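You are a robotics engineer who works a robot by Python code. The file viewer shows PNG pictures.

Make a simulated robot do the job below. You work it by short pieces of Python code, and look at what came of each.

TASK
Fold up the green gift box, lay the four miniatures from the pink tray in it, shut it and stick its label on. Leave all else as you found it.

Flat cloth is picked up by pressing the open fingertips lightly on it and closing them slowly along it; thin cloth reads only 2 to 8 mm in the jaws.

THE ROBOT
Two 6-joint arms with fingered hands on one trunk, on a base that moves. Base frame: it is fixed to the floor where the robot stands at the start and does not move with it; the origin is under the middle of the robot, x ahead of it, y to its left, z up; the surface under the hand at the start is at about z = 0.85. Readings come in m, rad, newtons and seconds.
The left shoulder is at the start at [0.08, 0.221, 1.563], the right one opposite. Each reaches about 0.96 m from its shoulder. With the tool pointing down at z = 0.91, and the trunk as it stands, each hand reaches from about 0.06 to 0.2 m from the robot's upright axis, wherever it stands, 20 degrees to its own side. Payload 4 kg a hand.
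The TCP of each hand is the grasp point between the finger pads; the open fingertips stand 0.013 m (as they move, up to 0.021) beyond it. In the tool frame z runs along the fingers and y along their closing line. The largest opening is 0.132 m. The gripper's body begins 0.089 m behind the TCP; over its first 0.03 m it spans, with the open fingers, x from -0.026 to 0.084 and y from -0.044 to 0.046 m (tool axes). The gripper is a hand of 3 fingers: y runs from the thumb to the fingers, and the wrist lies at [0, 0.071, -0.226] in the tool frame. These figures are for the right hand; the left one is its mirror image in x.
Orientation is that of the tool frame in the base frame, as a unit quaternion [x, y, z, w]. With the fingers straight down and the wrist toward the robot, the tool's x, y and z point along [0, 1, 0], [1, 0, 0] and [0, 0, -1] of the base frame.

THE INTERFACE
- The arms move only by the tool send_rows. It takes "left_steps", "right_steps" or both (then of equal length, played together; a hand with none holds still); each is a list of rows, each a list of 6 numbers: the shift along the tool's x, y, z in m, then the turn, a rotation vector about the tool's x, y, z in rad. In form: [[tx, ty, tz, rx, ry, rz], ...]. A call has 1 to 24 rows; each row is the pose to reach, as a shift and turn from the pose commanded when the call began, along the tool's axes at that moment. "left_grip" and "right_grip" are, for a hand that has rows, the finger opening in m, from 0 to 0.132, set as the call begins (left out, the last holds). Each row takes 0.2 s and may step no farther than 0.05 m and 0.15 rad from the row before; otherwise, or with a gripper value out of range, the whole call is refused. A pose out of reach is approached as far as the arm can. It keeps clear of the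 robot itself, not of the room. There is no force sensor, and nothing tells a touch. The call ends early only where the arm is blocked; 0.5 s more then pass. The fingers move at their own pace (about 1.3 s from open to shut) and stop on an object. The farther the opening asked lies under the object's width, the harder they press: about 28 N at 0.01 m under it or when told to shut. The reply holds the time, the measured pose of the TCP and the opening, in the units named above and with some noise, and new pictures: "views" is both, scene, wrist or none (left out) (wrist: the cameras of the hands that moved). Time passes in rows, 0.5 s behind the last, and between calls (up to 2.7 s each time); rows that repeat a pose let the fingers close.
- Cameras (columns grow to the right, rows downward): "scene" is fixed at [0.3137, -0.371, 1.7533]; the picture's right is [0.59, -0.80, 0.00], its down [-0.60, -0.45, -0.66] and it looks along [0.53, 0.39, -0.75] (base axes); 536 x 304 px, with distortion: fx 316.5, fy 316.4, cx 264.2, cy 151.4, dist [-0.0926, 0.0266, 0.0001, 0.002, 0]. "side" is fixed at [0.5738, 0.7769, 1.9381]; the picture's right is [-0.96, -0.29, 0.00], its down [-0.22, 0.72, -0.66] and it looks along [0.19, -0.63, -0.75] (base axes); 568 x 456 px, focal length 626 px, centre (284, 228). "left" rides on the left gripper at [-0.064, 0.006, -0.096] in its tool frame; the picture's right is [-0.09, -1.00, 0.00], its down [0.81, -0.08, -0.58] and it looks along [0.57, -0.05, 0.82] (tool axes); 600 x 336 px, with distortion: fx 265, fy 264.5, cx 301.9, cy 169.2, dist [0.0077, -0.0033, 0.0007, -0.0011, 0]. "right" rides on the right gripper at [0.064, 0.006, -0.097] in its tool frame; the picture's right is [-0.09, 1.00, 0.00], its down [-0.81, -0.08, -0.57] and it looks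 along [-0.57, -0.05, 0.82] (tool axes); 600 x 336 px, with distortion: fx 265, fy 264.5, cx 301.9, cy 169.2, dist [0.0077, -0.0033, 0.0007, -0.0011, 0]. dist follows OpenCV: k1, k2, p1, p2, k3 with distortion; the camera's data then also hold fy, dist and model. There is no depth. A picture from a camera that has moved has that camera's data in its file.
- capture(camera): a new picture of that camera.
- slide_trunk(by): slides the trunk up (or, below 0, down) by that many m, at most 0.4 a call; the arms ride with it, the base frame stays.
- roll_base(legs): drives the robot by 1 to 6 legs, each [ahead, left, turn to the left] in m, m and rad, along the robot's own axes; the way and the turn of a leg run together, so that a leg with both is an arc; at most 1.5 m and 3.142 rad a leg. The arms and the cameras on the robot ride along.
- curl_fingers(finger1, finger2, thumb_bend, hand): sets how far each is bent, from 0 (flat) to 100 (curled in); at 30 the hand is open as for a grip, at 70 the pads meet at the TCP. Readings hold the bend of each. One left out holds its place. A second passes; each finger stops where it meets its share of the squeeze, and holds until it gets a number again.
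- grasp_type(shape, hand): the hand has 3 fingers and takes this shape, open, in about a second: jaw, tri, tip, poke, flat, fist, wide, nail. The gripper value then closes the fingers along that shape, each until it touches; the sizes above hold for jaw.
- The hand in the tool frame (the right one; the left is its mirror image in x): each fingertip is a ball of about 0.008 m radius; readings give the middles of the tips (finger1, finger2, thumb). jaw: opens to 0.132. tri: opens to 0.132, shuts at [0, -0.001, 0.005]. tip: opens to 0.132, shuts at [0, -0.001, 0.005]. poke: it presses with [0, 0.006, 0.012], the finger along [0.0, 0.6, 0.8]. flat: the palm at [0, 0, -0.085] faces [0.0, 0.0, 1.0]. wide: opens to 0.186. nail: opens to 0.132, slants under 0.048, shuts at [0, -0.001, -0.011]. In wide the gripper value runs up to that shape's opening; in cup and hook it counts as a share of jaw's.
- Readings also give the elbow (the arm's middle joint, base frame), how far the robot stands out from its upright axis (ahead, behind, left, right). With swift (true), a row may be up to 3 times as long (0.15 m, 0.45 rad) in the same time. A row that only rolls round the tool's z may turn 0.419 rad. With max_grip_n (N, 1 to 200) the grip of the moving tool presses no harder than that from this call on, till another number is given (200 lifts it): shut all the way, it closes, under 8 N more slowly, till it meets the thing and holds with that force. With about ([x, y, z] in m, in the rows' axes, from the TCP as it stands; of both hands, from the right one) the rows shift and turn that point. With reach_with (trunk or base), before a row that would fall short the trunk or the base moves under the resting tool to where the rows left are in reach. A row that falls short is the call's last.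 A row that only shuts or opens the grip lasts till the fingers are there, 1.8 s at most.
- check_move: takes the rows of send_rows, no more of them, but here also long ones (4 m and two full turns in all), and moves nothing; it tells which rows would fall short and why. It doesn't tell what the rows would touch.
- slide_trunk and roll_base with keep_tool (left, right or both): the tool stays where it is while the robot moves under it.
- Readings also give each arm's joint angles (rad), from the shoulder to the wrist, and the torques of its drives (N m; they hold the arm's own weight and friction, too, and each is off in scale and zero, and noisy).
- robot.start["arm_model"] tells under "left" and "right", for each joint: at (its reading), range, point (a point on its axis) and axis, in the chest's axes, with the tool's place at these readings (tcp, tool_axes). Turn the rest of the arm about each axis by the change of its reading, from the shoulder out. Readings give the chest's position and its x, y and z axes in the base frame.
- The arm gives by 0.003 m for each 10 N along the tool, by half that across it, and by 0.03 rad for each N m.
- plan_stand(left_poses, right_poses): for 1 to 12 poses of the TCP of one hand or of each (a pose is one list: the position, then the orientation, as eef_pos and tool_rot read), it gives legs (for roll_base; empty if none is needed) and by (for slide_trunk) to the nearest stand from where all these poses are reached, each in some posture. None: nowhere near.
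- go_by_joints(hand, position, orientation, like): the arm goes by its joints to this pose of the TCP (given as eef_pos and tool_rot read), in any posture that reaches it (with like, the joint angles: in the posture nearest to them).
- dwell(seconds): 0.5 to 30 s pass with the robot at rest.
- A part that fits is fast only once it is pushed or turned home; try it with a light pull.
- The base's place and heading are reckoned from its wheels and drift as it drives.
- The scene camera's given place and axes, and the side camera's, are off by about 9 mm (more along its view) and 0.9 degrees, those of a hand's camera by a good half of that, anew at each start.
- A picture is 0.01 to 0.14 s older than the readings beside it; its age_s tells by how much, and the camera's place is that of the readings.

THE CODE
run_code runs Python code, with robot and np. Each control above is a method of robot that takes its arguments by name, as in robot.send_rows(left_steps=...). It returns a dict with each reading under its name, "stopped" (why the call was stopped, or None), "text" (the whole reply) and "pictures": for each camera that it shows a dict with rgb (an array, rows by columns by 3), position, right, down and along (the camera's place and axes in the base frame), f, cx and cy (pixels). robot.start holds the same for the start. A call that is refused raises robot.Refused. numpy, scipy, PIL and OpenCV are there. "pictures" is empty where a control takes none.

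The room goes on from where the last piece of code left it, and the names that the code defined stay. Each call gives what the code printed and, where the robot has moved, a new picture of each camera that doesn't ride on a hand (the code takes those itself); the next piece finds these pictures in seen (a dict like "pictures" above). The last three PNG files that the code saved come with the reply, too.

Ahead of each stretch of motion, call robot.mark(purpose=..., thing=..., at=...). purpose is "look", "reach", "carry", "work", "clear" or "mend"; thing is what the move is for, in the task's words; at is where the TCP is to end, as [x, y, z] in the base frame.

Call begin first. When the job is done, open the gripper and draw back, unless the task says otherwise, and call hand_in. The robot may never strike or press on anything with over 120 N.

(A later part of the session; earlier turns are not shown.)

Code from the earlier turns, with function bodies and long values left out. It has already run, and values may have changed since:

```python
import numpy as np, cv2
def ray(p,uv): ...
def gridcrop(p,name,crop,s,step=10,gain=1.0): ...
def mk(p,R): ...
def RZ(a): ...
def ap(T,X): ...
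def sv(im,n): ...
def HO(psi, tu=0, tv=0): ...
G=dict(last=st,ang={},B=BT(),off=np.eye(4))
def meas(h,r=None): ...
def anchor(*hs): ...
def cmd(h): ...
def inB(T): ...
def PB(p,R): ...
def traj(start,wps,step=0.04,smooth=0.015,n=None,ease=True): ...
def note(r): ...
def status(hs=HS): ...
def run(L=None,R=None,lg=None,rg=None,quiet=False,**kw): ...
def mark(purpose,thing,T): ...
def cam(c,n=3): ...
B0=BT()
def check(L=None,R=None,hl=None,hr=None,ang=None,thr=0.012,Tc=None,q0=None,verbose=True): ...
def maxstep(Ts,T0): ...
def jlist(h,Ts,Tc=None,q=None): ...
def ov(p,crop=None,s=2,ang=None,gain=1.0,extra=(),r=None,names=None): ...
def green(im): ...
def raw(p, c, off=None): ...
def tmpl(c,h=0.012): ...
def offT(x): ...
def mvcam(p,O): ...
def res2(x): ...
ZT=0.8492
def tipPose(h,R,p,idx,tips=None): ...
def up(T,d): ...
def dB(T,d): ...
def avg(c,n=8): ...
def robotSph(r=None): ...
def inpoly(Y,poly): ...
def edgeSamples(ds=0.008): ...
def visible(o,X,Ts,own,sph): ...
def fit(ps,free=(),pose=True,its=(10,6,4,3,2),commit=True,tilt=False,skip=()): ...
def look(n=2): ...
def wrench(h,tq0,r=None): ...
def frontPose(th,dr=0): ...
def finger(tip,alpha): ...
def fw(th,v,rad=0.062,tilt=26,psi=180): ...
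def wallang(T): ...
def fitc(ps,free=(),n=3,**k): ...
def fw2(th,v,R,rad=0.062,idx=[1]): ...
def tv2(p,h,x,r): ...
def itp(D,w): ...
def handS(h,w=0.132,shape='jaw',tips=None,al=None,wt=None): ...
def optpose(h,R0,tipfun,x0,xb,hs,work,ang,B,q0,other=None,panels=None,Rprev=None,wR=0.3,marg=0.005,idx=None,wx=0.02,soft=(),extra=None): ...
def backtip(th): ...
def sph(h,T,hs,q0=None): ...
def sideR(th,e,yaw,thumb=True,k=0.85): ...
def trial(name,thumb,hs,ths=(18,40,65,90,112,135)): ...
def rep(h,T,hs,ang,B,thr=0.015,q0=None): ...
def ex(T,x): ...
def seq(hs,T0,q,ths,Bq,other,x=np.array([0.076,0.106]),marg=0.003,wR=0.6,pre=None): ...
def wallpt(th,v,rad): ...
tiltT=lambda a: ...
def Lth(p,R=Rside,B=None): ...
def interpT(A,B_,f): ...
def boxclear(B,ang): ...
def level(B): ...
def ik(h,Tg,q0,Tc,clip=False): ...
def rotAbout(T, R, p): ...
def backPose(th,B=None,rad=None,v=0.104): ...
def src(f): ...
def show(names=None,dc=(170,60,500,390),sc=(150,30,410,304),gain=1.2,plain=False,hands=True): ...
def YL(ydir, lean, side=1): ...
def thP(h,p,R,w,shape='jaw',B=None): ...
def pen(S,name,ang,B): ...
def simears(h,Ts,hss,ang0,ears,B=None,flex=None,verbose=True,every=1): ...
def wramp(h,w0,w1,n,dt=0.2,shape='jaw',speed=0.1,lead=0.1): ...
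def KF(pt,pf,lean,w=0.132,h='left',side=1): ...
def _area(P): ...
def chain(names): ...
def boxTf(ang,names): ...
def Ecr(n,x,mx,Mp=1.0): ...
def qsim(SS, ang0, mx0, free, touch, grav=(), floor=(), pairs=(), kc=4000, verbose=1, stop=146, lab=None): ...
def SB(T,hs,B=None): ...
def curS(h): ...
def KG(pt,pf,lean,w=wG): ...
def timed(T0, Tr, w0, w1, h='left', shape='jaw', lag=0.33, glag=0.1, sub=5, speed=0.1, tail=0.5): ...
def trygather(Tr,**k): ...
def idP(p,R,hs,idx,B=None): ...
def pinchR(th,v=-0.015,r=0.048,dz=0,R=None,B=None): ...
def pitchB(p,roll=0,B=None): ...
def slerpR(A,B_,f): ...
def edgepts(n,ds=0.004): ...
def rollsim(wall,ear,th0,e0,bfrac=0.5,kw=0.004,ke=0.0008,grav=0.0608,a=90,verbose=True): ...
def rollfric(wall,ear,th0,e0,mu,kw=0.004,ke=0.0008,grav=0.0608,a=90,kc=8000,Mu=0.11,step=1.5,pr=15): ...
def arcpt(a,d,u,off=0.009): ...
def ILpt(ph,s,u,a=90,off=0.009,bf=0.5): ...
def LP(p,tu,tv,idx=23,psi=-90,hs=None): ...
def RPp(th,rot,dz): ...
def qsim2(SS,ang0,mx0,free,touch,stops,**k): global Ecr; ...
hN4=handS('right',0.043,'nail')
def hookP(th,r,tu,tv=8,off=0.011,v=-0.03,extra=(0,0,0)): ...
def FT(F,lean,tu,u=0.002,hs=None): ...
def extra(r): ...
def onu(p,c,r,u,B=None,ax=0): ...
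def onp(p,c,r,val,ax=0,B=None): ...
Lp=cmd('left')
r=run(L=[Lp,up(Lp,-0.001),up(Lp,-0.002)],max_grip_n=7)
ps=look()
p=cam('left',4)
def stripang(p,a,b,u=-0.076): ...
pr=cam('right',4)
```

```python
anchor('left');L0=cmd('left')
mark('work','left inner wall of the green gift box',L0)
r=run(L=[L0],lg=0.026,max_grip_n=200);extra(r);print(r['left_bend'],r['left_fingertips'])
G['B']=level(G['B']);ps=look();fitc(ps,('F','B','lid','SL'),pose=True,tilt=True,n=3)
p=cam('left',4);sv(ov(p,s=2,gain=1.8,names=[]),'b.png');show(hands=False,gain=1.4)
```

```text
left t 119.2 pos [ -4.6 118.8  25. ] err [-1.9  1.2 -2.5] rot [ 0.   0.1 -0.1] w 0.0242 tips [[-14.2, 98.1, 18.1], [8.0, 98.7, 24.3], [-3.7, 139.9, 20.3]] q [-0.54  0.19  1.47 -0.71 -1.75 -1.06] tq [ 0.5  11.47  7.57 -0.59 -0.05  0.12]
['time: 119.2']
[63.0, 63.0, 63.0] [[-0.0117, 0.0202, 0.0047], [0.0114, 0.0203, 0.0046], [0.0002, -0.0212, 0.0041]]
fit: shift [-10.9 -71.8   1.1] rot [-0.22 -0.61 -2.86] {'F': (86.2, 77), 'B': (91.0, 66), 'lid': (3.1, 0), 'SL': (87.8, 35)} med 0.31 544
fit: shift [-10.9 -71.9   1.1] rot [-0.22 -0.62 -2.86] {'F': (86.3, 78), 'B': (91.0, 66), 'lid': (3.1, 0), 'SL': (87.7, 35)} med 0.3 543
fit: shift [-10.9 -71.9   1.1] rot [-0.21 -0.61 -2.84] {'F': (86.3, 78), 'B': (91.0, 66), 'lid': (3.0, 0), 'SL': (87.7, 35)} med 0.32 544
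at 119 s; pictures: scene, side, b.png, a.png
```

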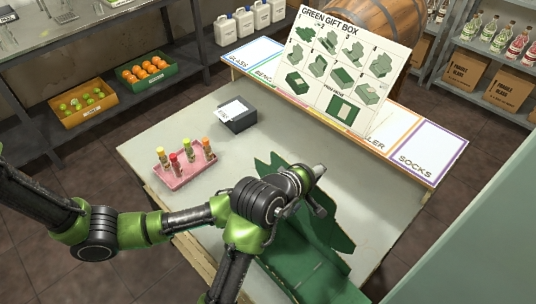

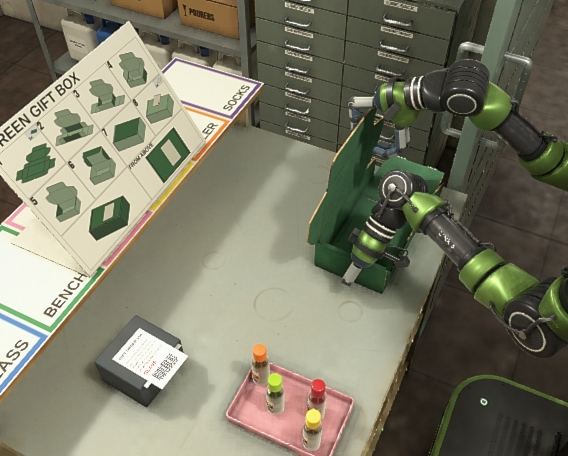

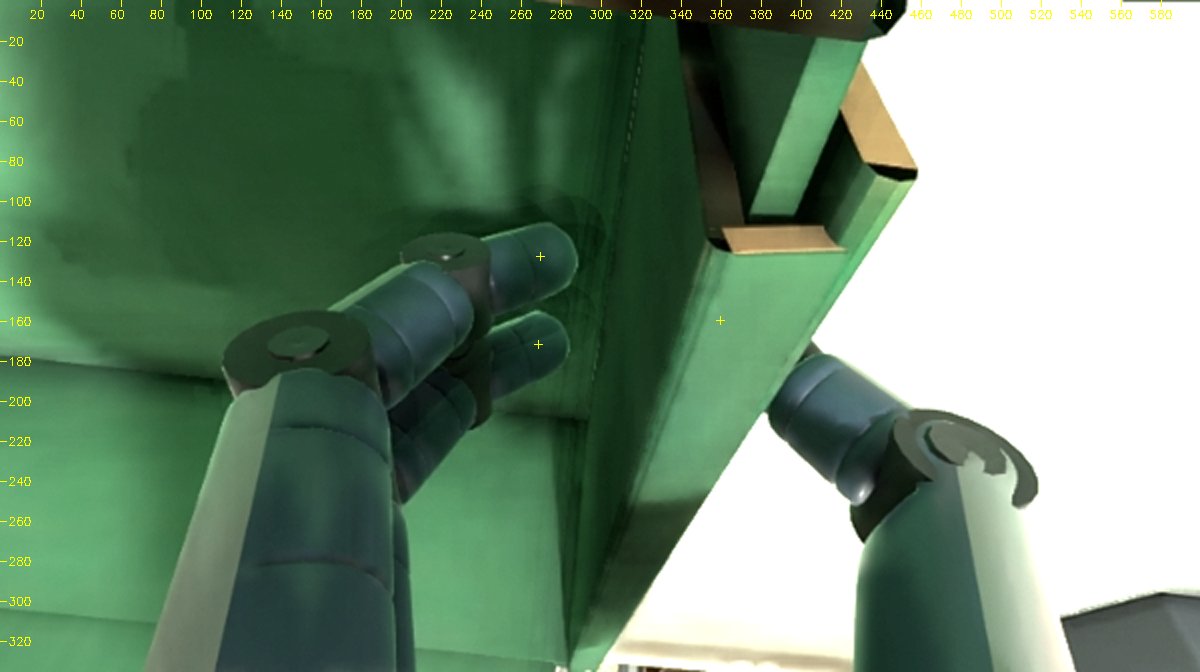

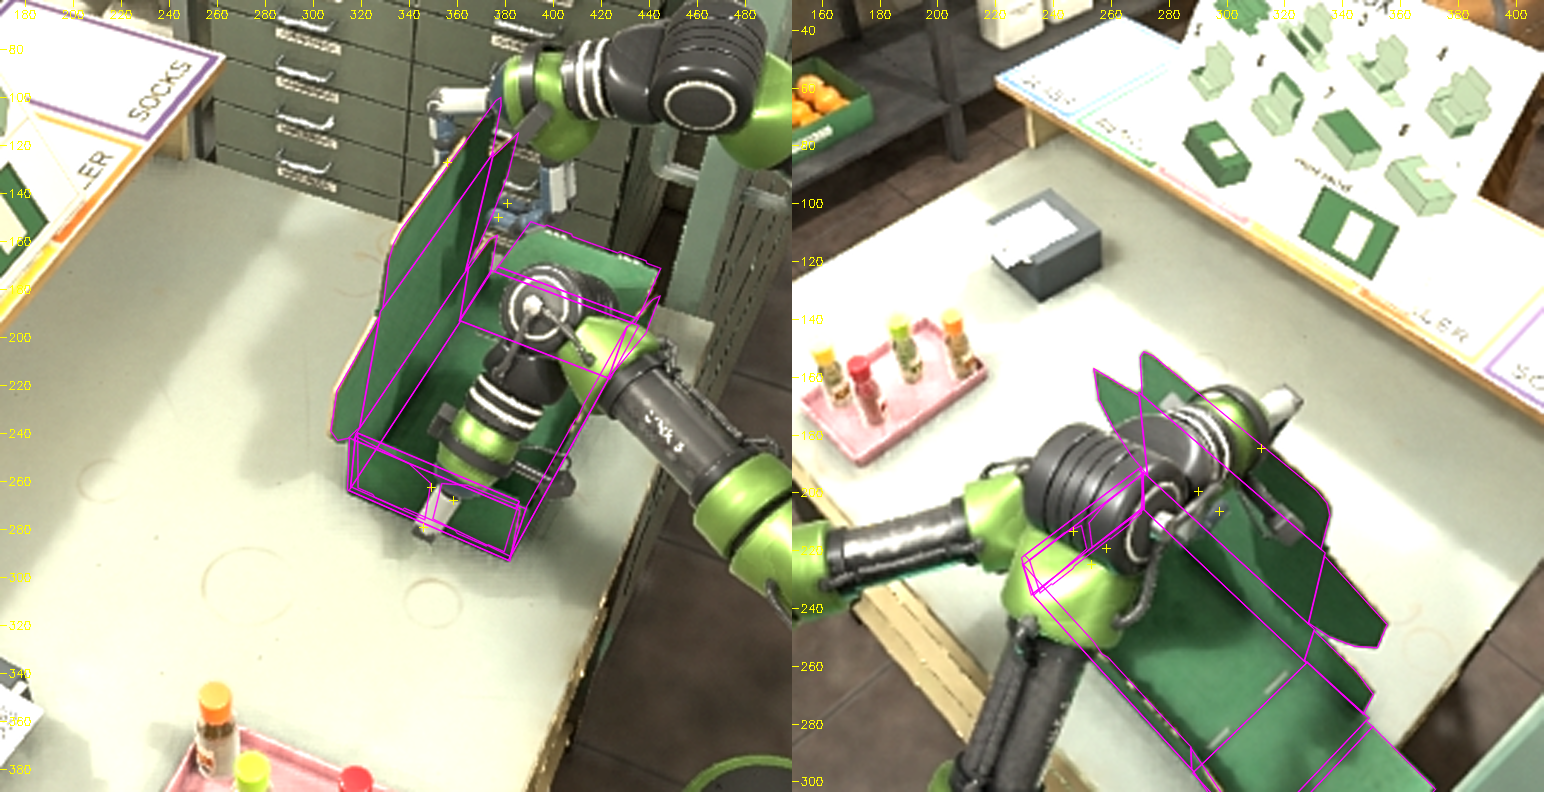

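```python
stripang(p,(366,126),(422,124.5))
Bk=G['B'].copy();G['B']=level(Bk);Bf=G['B'].copy();Bi=np.linalg.inv(Bf);G['ang'].update(TL=80,IL=100);angR=dict(G['ang'])
anchor('left');L0=cmd('left');h26=handS('left',0.025,tips=G['last']['left_fingertips'])
def PL(z,v=0.1185,tv=-9): return idP((-0.004,v,z),HO(-90,18,tv),h26,11,Bf)
wp=[up(L0,0.060),PL(0.100,0.104,-5),PL(0.102,0.116),PL(0.093)]
TLq=traj(L0,wp,step=0.036,smooth=0.005)+[PL(0.087),PL(0.084)];print(len(TLq))
check(L=TLq,hl=h26,hr=hN4,ang=angR,thr=0.008)
```

```text
[-76.  116.5  84.6] [-76.  121.9  83.3] slant 12.9
7
n 7 jointmargin {'left': (0.15, 4, 2), 'right': (0.25, 5, 6)} maxdq {'left': 0.08, 'right': 0.0} qend {'left': [-0.43, 0.16, 1.69, -0.62, -1.78, -1.22], 'right': [-0.31, 0.08, 2.16, -0.28, -1.12, -2.75]}
   l f1-TL -5@6 ; l f1-IL -5@6 ; l f1-SL -1@6 ; r th-tuck -0@0 ; l f2-IL 2@6 ; l f2-TL 2@6 ; l f2-SL 5@6 ; l th-SL 7@1 ; LR - 13@1,wrist,f2
at 119 s; pictures: none, as the robot has not moved
```

```python
wp=[dB(L0,(0,0.002,0.064)),PL(0.103,0.104,-6),PL(0.104,0.117),PL(0.095)]
TLq=traj(L0,wp,step=0.034,smooth=0.004)+[PL(0.088),PL(0.0835)];print(len(TLq))
mark('work','top of the left side wall of the green gift box',TLq[-1])
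r=run(L=TLq);extra(r)
ps=look();fitc(ps,('F','B','lid','SL'),pose=True,tilt=True,n=3)
p=cam('left',4);sv(ov(p,s=2,gain=1.8,names=['SL','TL','IL']),'b.png');gridcrop(p,'c.png',(200,0,330,140),8,step=10,gain=1.8)
```

```text
7
left t 121.2 pos [  7.7 138.6  95.8] err [ 1.7 -1.2  7.4] rot [-0.3 -0.   0.1] w 0.0261 tips [[-2.6, 116.4, 91.7], [20.0, 118.4, 98.3], [9.0, 159.6, 89.1]] q [-0.43  0.16  1.72 -0.62 -1.79 -1.23] tq [ 0.99  4.77  1.7  -0.13 -0.62 -0.25]
['time: 121.2']
fit: shift [-11.2 -68.9   0. ] rot [ 0.07 -0.68 -2.61] {'F': (86.4, 81), 'B': (91.2, 62), 'lid': (2.4, 0), 'SL': (89.6, 59)} med 0.3 513
fit: shift [-11.2 -68.9  -0. ] rot [ 0.09 -0.71 -2.6 ] {'F': (86.4, 82), 'B': (91.3, 62), 'lid': (2.4, 0), 'SL': (89.6, 59)} med 0.31 513
fit: shift [-11.2 -68.9  -0. ] rot [ 0.08 -0.71 -2.6 ] {'F': (86.4, 81), 'B': (91.3, 62), 'lid': (2.3, 0), 'SL': (89.6, 59)} med 0.32 513
at 121 s; pictures: scene, side, b.png, c.png
```

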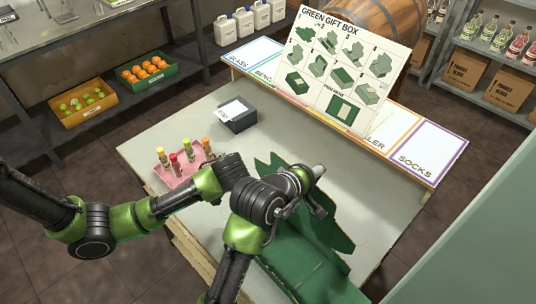

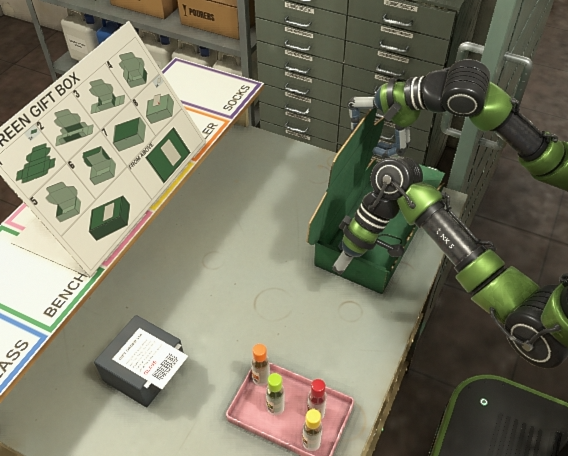

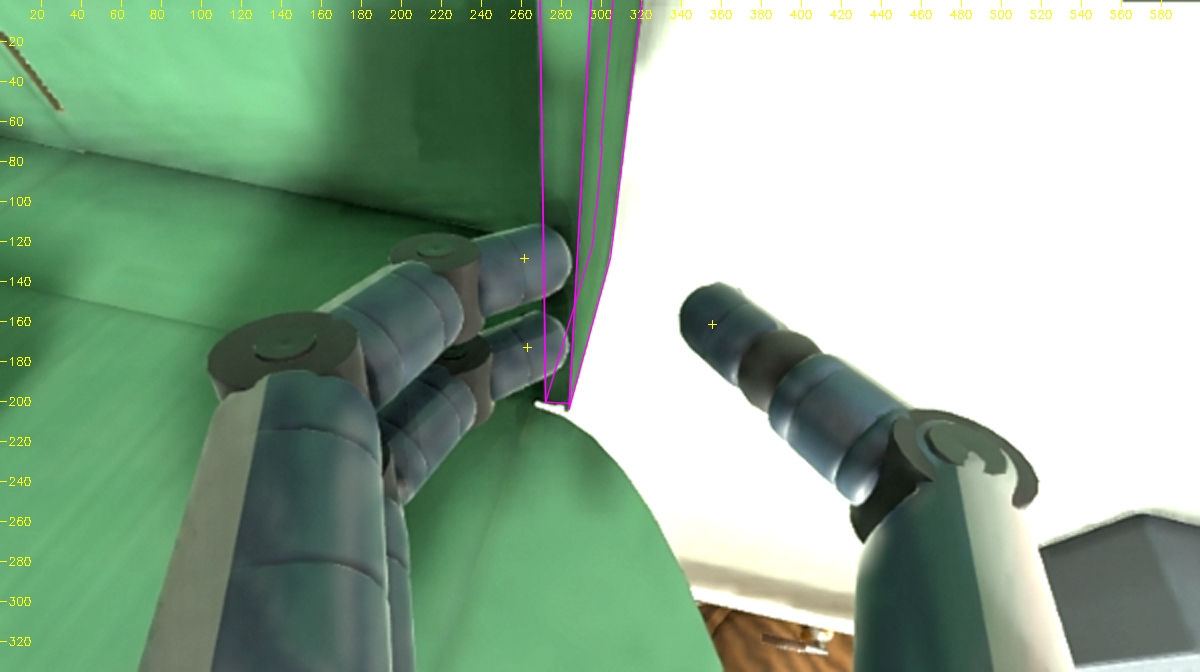

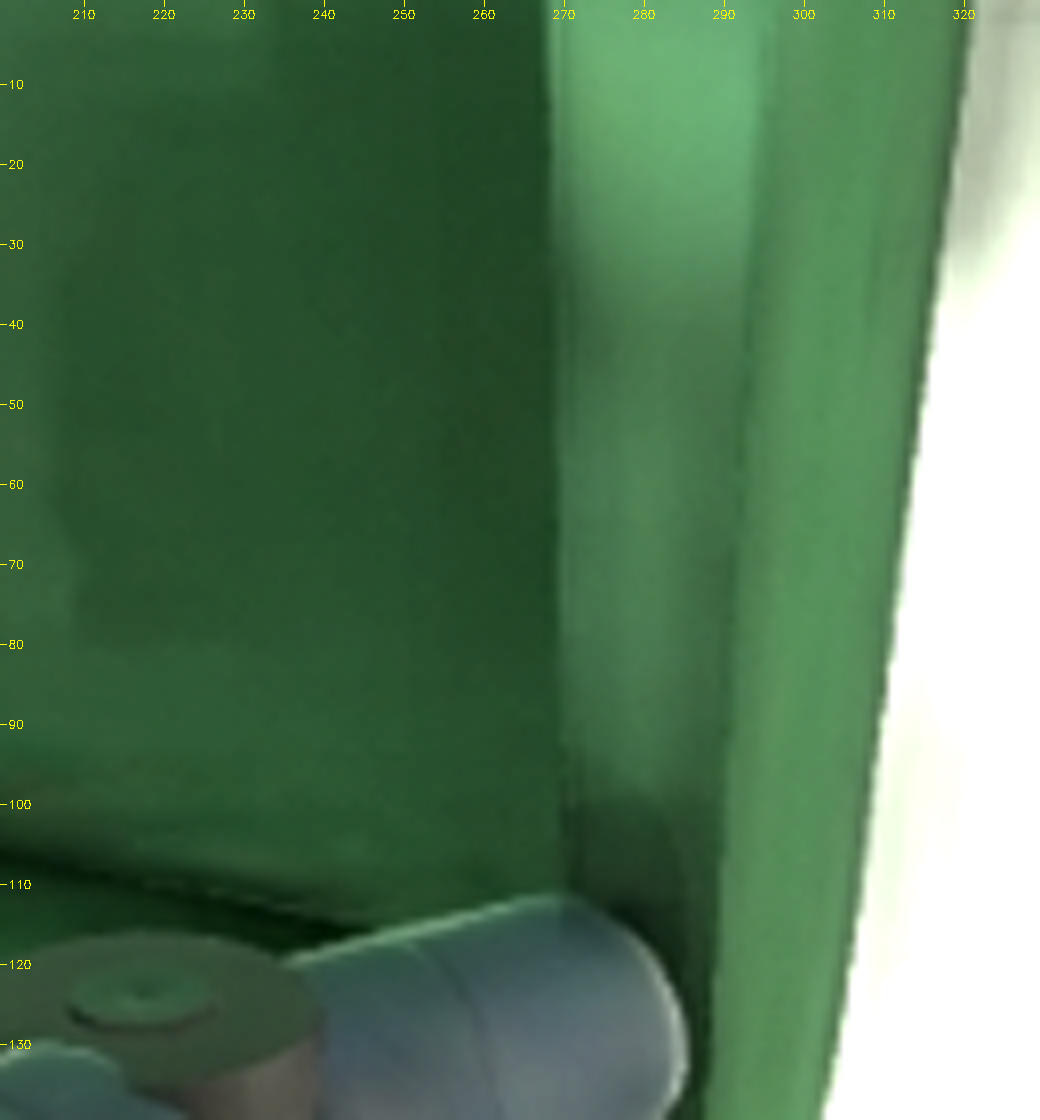

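```python
mark('clear','lid of the green gift box',cmd('right'))
r=note(robot.grasp_type(shape='jaw',hand='right'));status(('right',));extra(r)
G['ang'].update(B=85,lid=0,tuck=0);G['B']=level(G['B'])
ps=look();fitc(ps,('F','B','lid','SL','tuck'),pose=True,n=3);show(gain=1.3)
```

```text
right t 122.1 pos [ 54.5 -23.  254.4] err [ 0.1 -0.4 -2.4] rot [ 0.  -0.2 -0.3] w 0.1286 tips [[-9.4, -31.5, 216.9], [-10.6, -7.7, 220.4], [121.4, -25.6, 281.4]] q [-0.31  0.07  2.18 -0.29 -1.12 -2.74] tq [ 0.52 10.23  6.24 -0.2   0.7   0.05]
['time: 122.1']
fit: shift [-10.8 -69.4   0. ] rot [ 0.    0.   -2.48] {'F': (85.6, 80), 'B': (92.8, 64), 'lid': (-12.6, 0), 'SL': (89.7, 58), 'tuck': (11.8, 26)} med 0.39 445
fit: shift [-10.8 -69.4   0. ] rot [ 0.    0.   -2.45] {'F': (85.6, 80), 'B': (93.1, 63), 'lid': (-13.1, 0), 'SL': (89.7, 58), 'tuck': (15.2, 28)} med 0.39 447
fit: shift [-10.8 -69.4   0. ] rot [ 0.    0.   -2.48] {'F': (85.6, 80), 'B': (93.3, 64), 'lid': (-14.6, 0), 'SL': (89.7, 58), 'tuck': (27.1, 65)} med 0.37 483
at 122 s; pictures: scene, side, a.png, b.png
```

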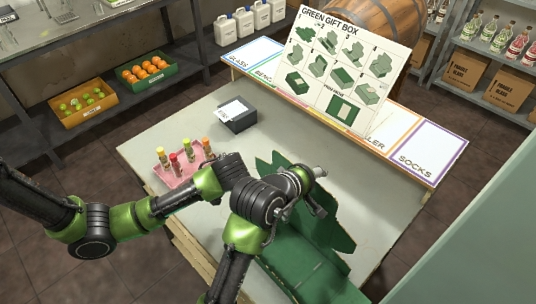

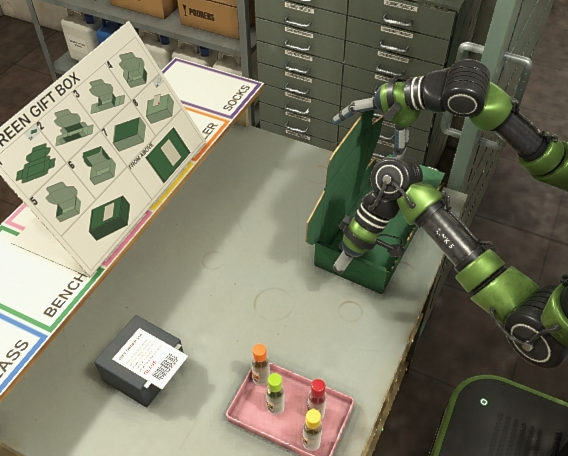

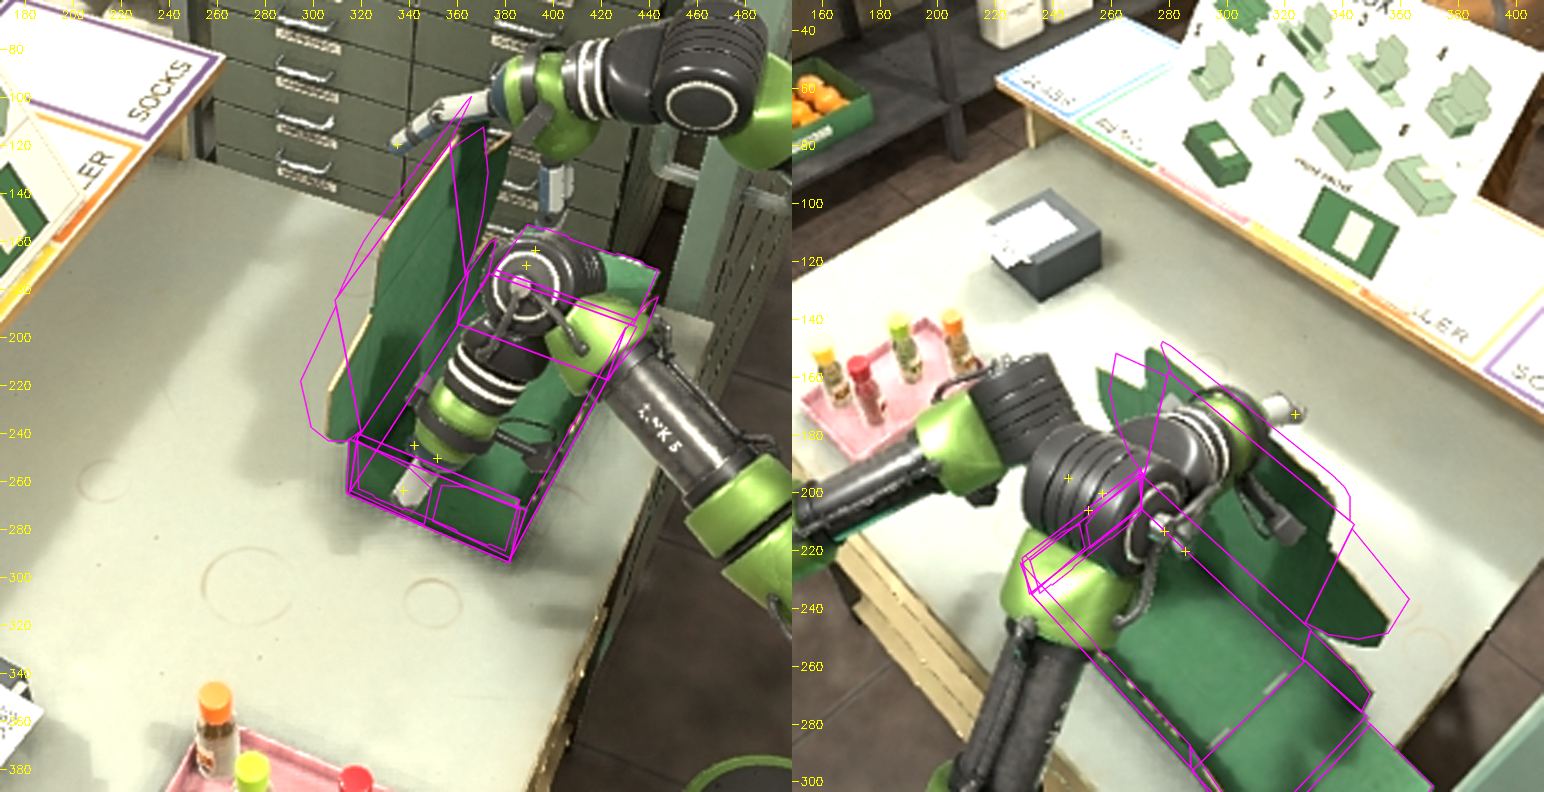

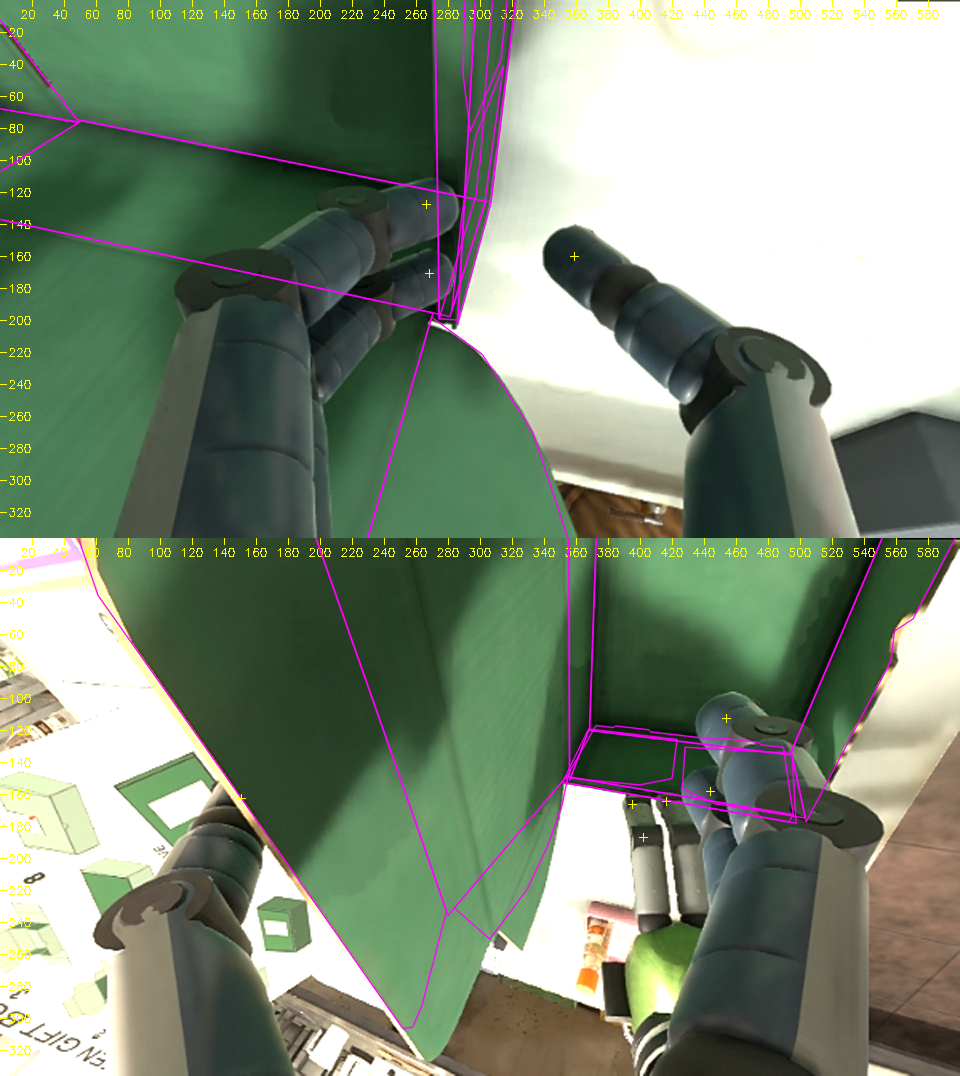

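```python
G['ang'].update(B=90.5,lid=0.5,tuck=0);fitc(ps,('F','B','lid','SL','tuck','eFR','eBR'),pose=True,n=3)
G['B']=level(G['B']);Bf=G['B'].copy();Bi=np.linalg.inv(Bf);G['ang'].update(eFL=89,eBL=89);angR=dict(G['ang'])
hL26=handS('left',0.026);hL0=handS('left',0.0);hR6=handS('right',0.06);hR13=handS('right',0.13)
Bs=B0@mk([-0.006,0.066,0],RZ(-3));Bs[2,3]=ZT
RpL=HO(180,5,-12);pLj=np.array([0,0,0.0045])
def pinchL(B,th=86,v=0.022,r=0.046,dz=0,R=None):
    R=RpL if R is None else R;return B@mk(wallpt(th,v,r)+[0,0,dz]-R@pLj,R)
qs=[-0.5,-0.1,1.9,-0.2,-1.1,-2.4]
for B in(Bf,Bs): rep('left',pinchL(B),hL26,angR,B,thr=0.03,q0=qs)
# right-hand ear poses at the shifted place
def earpt(name,e,l,r,ang=None,off=0.009,B=None):
    a=dict(ang or angR);a[name]=e;T=boxTf(a,chain([name]))[name];su=1 if name[1]=='B' else -1;sv_=1 if name[2]=='L' else -1
    return ap(T,[su*(0.0785+r),sv_*(0.119+l),-off])
for psi in(180,170,160):
  for nm,e,idx,tv,tu in[('eBR',-5,35,30,15),('eBR',70,35,24,12),('eBR',148,35,18,10),('eFR',-15,23,20,5),('eFR',70,23,20,5),('eFR',148,23,18,5)]:
    T=idP(earpt(nm,e,0.054,0.044),HO(psi,tu,tv),hR6,idx,Bs);a={**angR,nm:e}
    if nm=='eFR':a['eBR']=125 if e>100 else 72
    print(psi,nm,e,end=' ');rep('right',T,hR6,a,Bs,thr=0.012,q0=[-0.2,-0.1,1.9,0,-1.1,-2.7])
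```

```text
fit: shift [-10.8 -69.5   0. ] rot [ 0.    0.   -2.66] {'F': (85.6, 80), 'B': (91.6, 63), 'lid': (0.9, 0), 'SL': (89.6, 58), 'tuck': (-3.7, 83), 'eFR': (-4.6, 6), 'eBR': (0.0, 29)} med 0.3 555
fit: shift [-10.8 -69.5   0. ] rot [ 0.    0.   -2.66] {'F': (85.6, 80), 'B': (91.6, 63), 'lid': (1.0, 0), 'SL': (89.6, 58), 'tuck': (-3.8, 84), 'eFR': (-4.2, 6), 'eBR': (-0.0, 29)} med 0.3 555
fit: shift [-10.8 -69.5   0. ] rot [ 0.    0.   -2.65] {'F': (85.6, 80), 'B': (91.6, 63), 'lid': (1.0, 0), 'SL': (89.6, 58), 'tuck': (-3.5, 85), 'eFR': (-4.6, 6), 'eBR': (0.1, 29)} med 0.31 557
  q [-0.63 -0.06  1.82 -0.31 -1.01 -2.42] m 0.58 e 0.0 f2-F 11; f1-table 34;
  q [-0.25 -0.21  1.96  0.01 -0.95 -2.86] m 0.14 e 0.0 f2-F 11; f1-table 34;
180 eBR -5   q [-0.07 -0.02  1.63  0.34 -0.59 -2.92] m 0.09 e 0.0 th-eBR -0; f1-SR 9; f1-table 13;
180 eBR 70   q [-0.21 -0.14  1.79  0.06 -0.68 -2.69] m 0.31 e 0.0 th-eBR 0; f2-eFR 5; f1-table 15;
180 eBR 148   q [-0.42 -0.01  1.69 -0.24 -0.8  -2.44] m 0.57 e 0.0 th-eBR -1; f1-table 19;
180 eFR -15   q [-0.14 -0.24  1.95  0.13 -0.88 -2.84] m 0.16 e 0.0 f1-eFR -5; f1-table 27;
180 eFR 70   q [-0.17 -0.04  1.78  0.1  -0.9  -2.8 ] m 0.2 e 0.0 f2-eFR -0; f1-table 32;
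180 eFR 148   q [-0.37 -0.01  1.75 -0.11 -0.92 -2.56] m 0.44 e 0.0 f2-eFR -6; th-eBR -4; f1-F 9; f1-table 32;
170 eBR -5   q [-0.11 -0.01  1.64  0.09 -0.66 -2.56] m 0.44 e 0.0 th-eBR -0; f1-table 20;
170 eBR 70   q [-0.26 -0.12  1.79 -0.14 -0.77 -2.39] m 0.62 e 0.0 th-eBR 0; f1-eFR 4; f2-F 12; f1-table 21;
170 eBR 148   q [-0.46  0.02  1.68 -0.37 -0.91 -2.19] m 0.81 e 0.0 th-eBR -0; f1-table 23;
170 eFR -15   q [-0.16 -0.24  1.96 -0.02 -0.93 -2.6 ] m 0.4 e 0.0001 f1-eFR -1; f1-table 27;
170 eFR 70   q [-0.18 -0.04  1.78 -0.04 -0.95 -2.57] m 0.43 e 0.0001 f2-eFR 0; f1-table 32;
170 eFR 148   q [-0.38 -0.    1.75 -0.23 -0.99 -2.35] m 0.66 e 0.0 f2-eFR -7; f1-F 6; th-eBR 8; f1-table 32;
160 eBR -5   q [-0.15  0.01  1.65 -0.08 -0.76 -2.27] m 0.73 e 0.0 th-eBR -1; f1-table 27;
160 eBR 70   q [-0.3  -0.09  1.79 -0.27 -0.89 -2.14] m 0.77 e 0.0 th-eBR 0; f1-eFR 6; f1-table 26;
160 eBR 148   q [-0.49  0.05  1.66 -0.46 -1.03 -1.99] m 0.91 e 0.0 th-eBR 0; f1-table 27;
160 eFR -15   q [-0.18 -0.24  1.96 -0.14 -1.01 -2.38] m 0.6 e 0.0 f2-eFR 0; f1-table 27;
160 eFR 70   q [-0.2  -0.04  1.79 -0.15 -1.03 -2.37] m 0.64 e 0.0 f2-eFR 0; f1-table 32;
160 eFR 148   q [-0.4   0.    1.75 -0.32 -1.09 -2.16] m 0.82 e 0.0001 f2-eFR -7; f1-F 4; f1-table 32;
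at 122 s; pictures: none, as the robot has not moved
```

```python
Bs=B0@mk([-0.004,0.060,0],RZ(-4));Bs[2,3]=ZT
RpL=HO(184,4,-10)
PLn=pinchL(Bf);Lm=meas('left');L0=cmd('left');Rl0=inB(Lm)[:3,:3]
wp=[up(Lm,0.018),PB((-0.035,0.085,0.135),slerpR(Rl0,RpL,0.45)),up(PLn,0.070),PLn]
TLn=traj(L0,wp,step=0.048,smooth=0.012);print(len(TLn),maxstep(TLn,L0))
anchor('right');R0=cmd('right');Rr0=inB(R0)[:3,:3]
RW1=PB((-0.005,-0.11,0.285),HO(176,20,16))
wp=[dB(R0,(-0.004,-0.008,0.046)),PB((-0.005,-0.06,0.305),HO(178,24,11)),RW1]
TRn=traj(R0,wp,n=7,smooth=0.010)
check(L=TLn,R=TRn,hl=hL26,hr=hR13,ang=angR,thr=0.02)
```

```text
14 (np.float64(0.036290711124305396), 0.13609935080093846)
n 14 jointmargin {'left': (0.2, 4, 0), 'right': (0.16, 2, 4)} maxdq {'left': 0.11, 'right': 0.11} qend {'left': [-0.65, -0.04, 1.81, -0.37, -1.09, -2.35], 'right': [-0.02, 0.01, 2.39, 0.03, -1.35, -2.82]}
   r th-tuck 6@5 ; l f2-F 9@12 ; l f1-F 11@12 ; l th-F 13@13 ; l f1-IL 17@0 ; l f1-TL 17@0 ; LR - 64@1,wrist,f2
at 122 s; pictures: none, as the robot has not moved
```

```python
RW1=PB((-0.008,-0.09,0.300),HO(177,24,13))
wp=[dB(R0,(-0.004,-0.008,0.047)),PB((0.005,-0.05,0.305),HO(178,25,10)),RW1]
TRn=traj(R0,wp,n=6,smooth=0.008)
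check(L=TLn,R=TRn,hl=hL26,hr=hR13,ang=angR,thr=0.03)
mark('reach','front wall of the green gift box',PLn)
run(L=TLn,R=TRn)
ps=look();fitc(ps,('F','B','lid','SL'),pose=True,n=2);show(gain=1.3)
```

```text
n 14 jointmargin {'left': (0.2, 4, 0), 'right': (0.14, 2, 13)} maxdq {'left': 0.11, 'right': 0.09} qend {'left': [-0.65, -0.04, 1.81, -0.37, -1.09, -2.35], 'right': [-0.13, -0.0, 2.43, -0.1, -1.31, -2.79]}
   l f2-F 9@12 ; l f1-F 11@12 ; l th-F 13@13 ; r th-tuck 15@4 ; l f1-IL 17@0 ; l f1-TL 17@0 ; l f1-SL 20@0 ; l f2-IL 25@0 ; l f2-TL 25@0 ; l f2-SL 27@0 ; LR - 64@2,wrist,f2
left t 125.5 pos [-81.5  23.9  50.1] err [ 0.5  1.1 -1.2] rot [0.1 0.1 0.1] w 0.0245 tips [[-102.7, 33.0, 40.9], [-100.5, 10.2, 46.5], [-59.5, 24.8, 47.9]] q [-0.66 -0.04  1.82 -0.38 -1.1  -2.34] tq [ 0.54  7.22  7.95 -0.41  0.52  0.14]
right t 125.5 pos [ -8.9 -91.9 304.1] err [-0.9 -1.9  4.1] rot [-0.2 -0.1  0.1] w 0.1318 tips [[-74.5, -92.3, 267.7], [-74.0, -69.3, 274.3], [60.7, -101.9, 329.7]] q [-0.13 -0.01  2.46 -0.1  -1.33 -2.8 ] tq [ 0.23  7.37  5.76 -0.11  0.76 -0.02]
fit: shift [-10.6 -70.2   0. ] rot [ 0.    0.   -2.99] {'F': (84.9, 83), 'B': (91.8, 55), 'lid': (1.0, 0), 'SL': (88.9, 39)} med 0.37 648
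fit: shift [-10.5 -70.1   0. ] rot [ 0.    0.   -3.03] {'F': (84.8, 82), 'B': (91.8, 58), 'lid': (1.0, 0), 'SL': (89.0, 39)} med 0.37 652
at 126 s; pictures: scene, side, a.png, b.png
```

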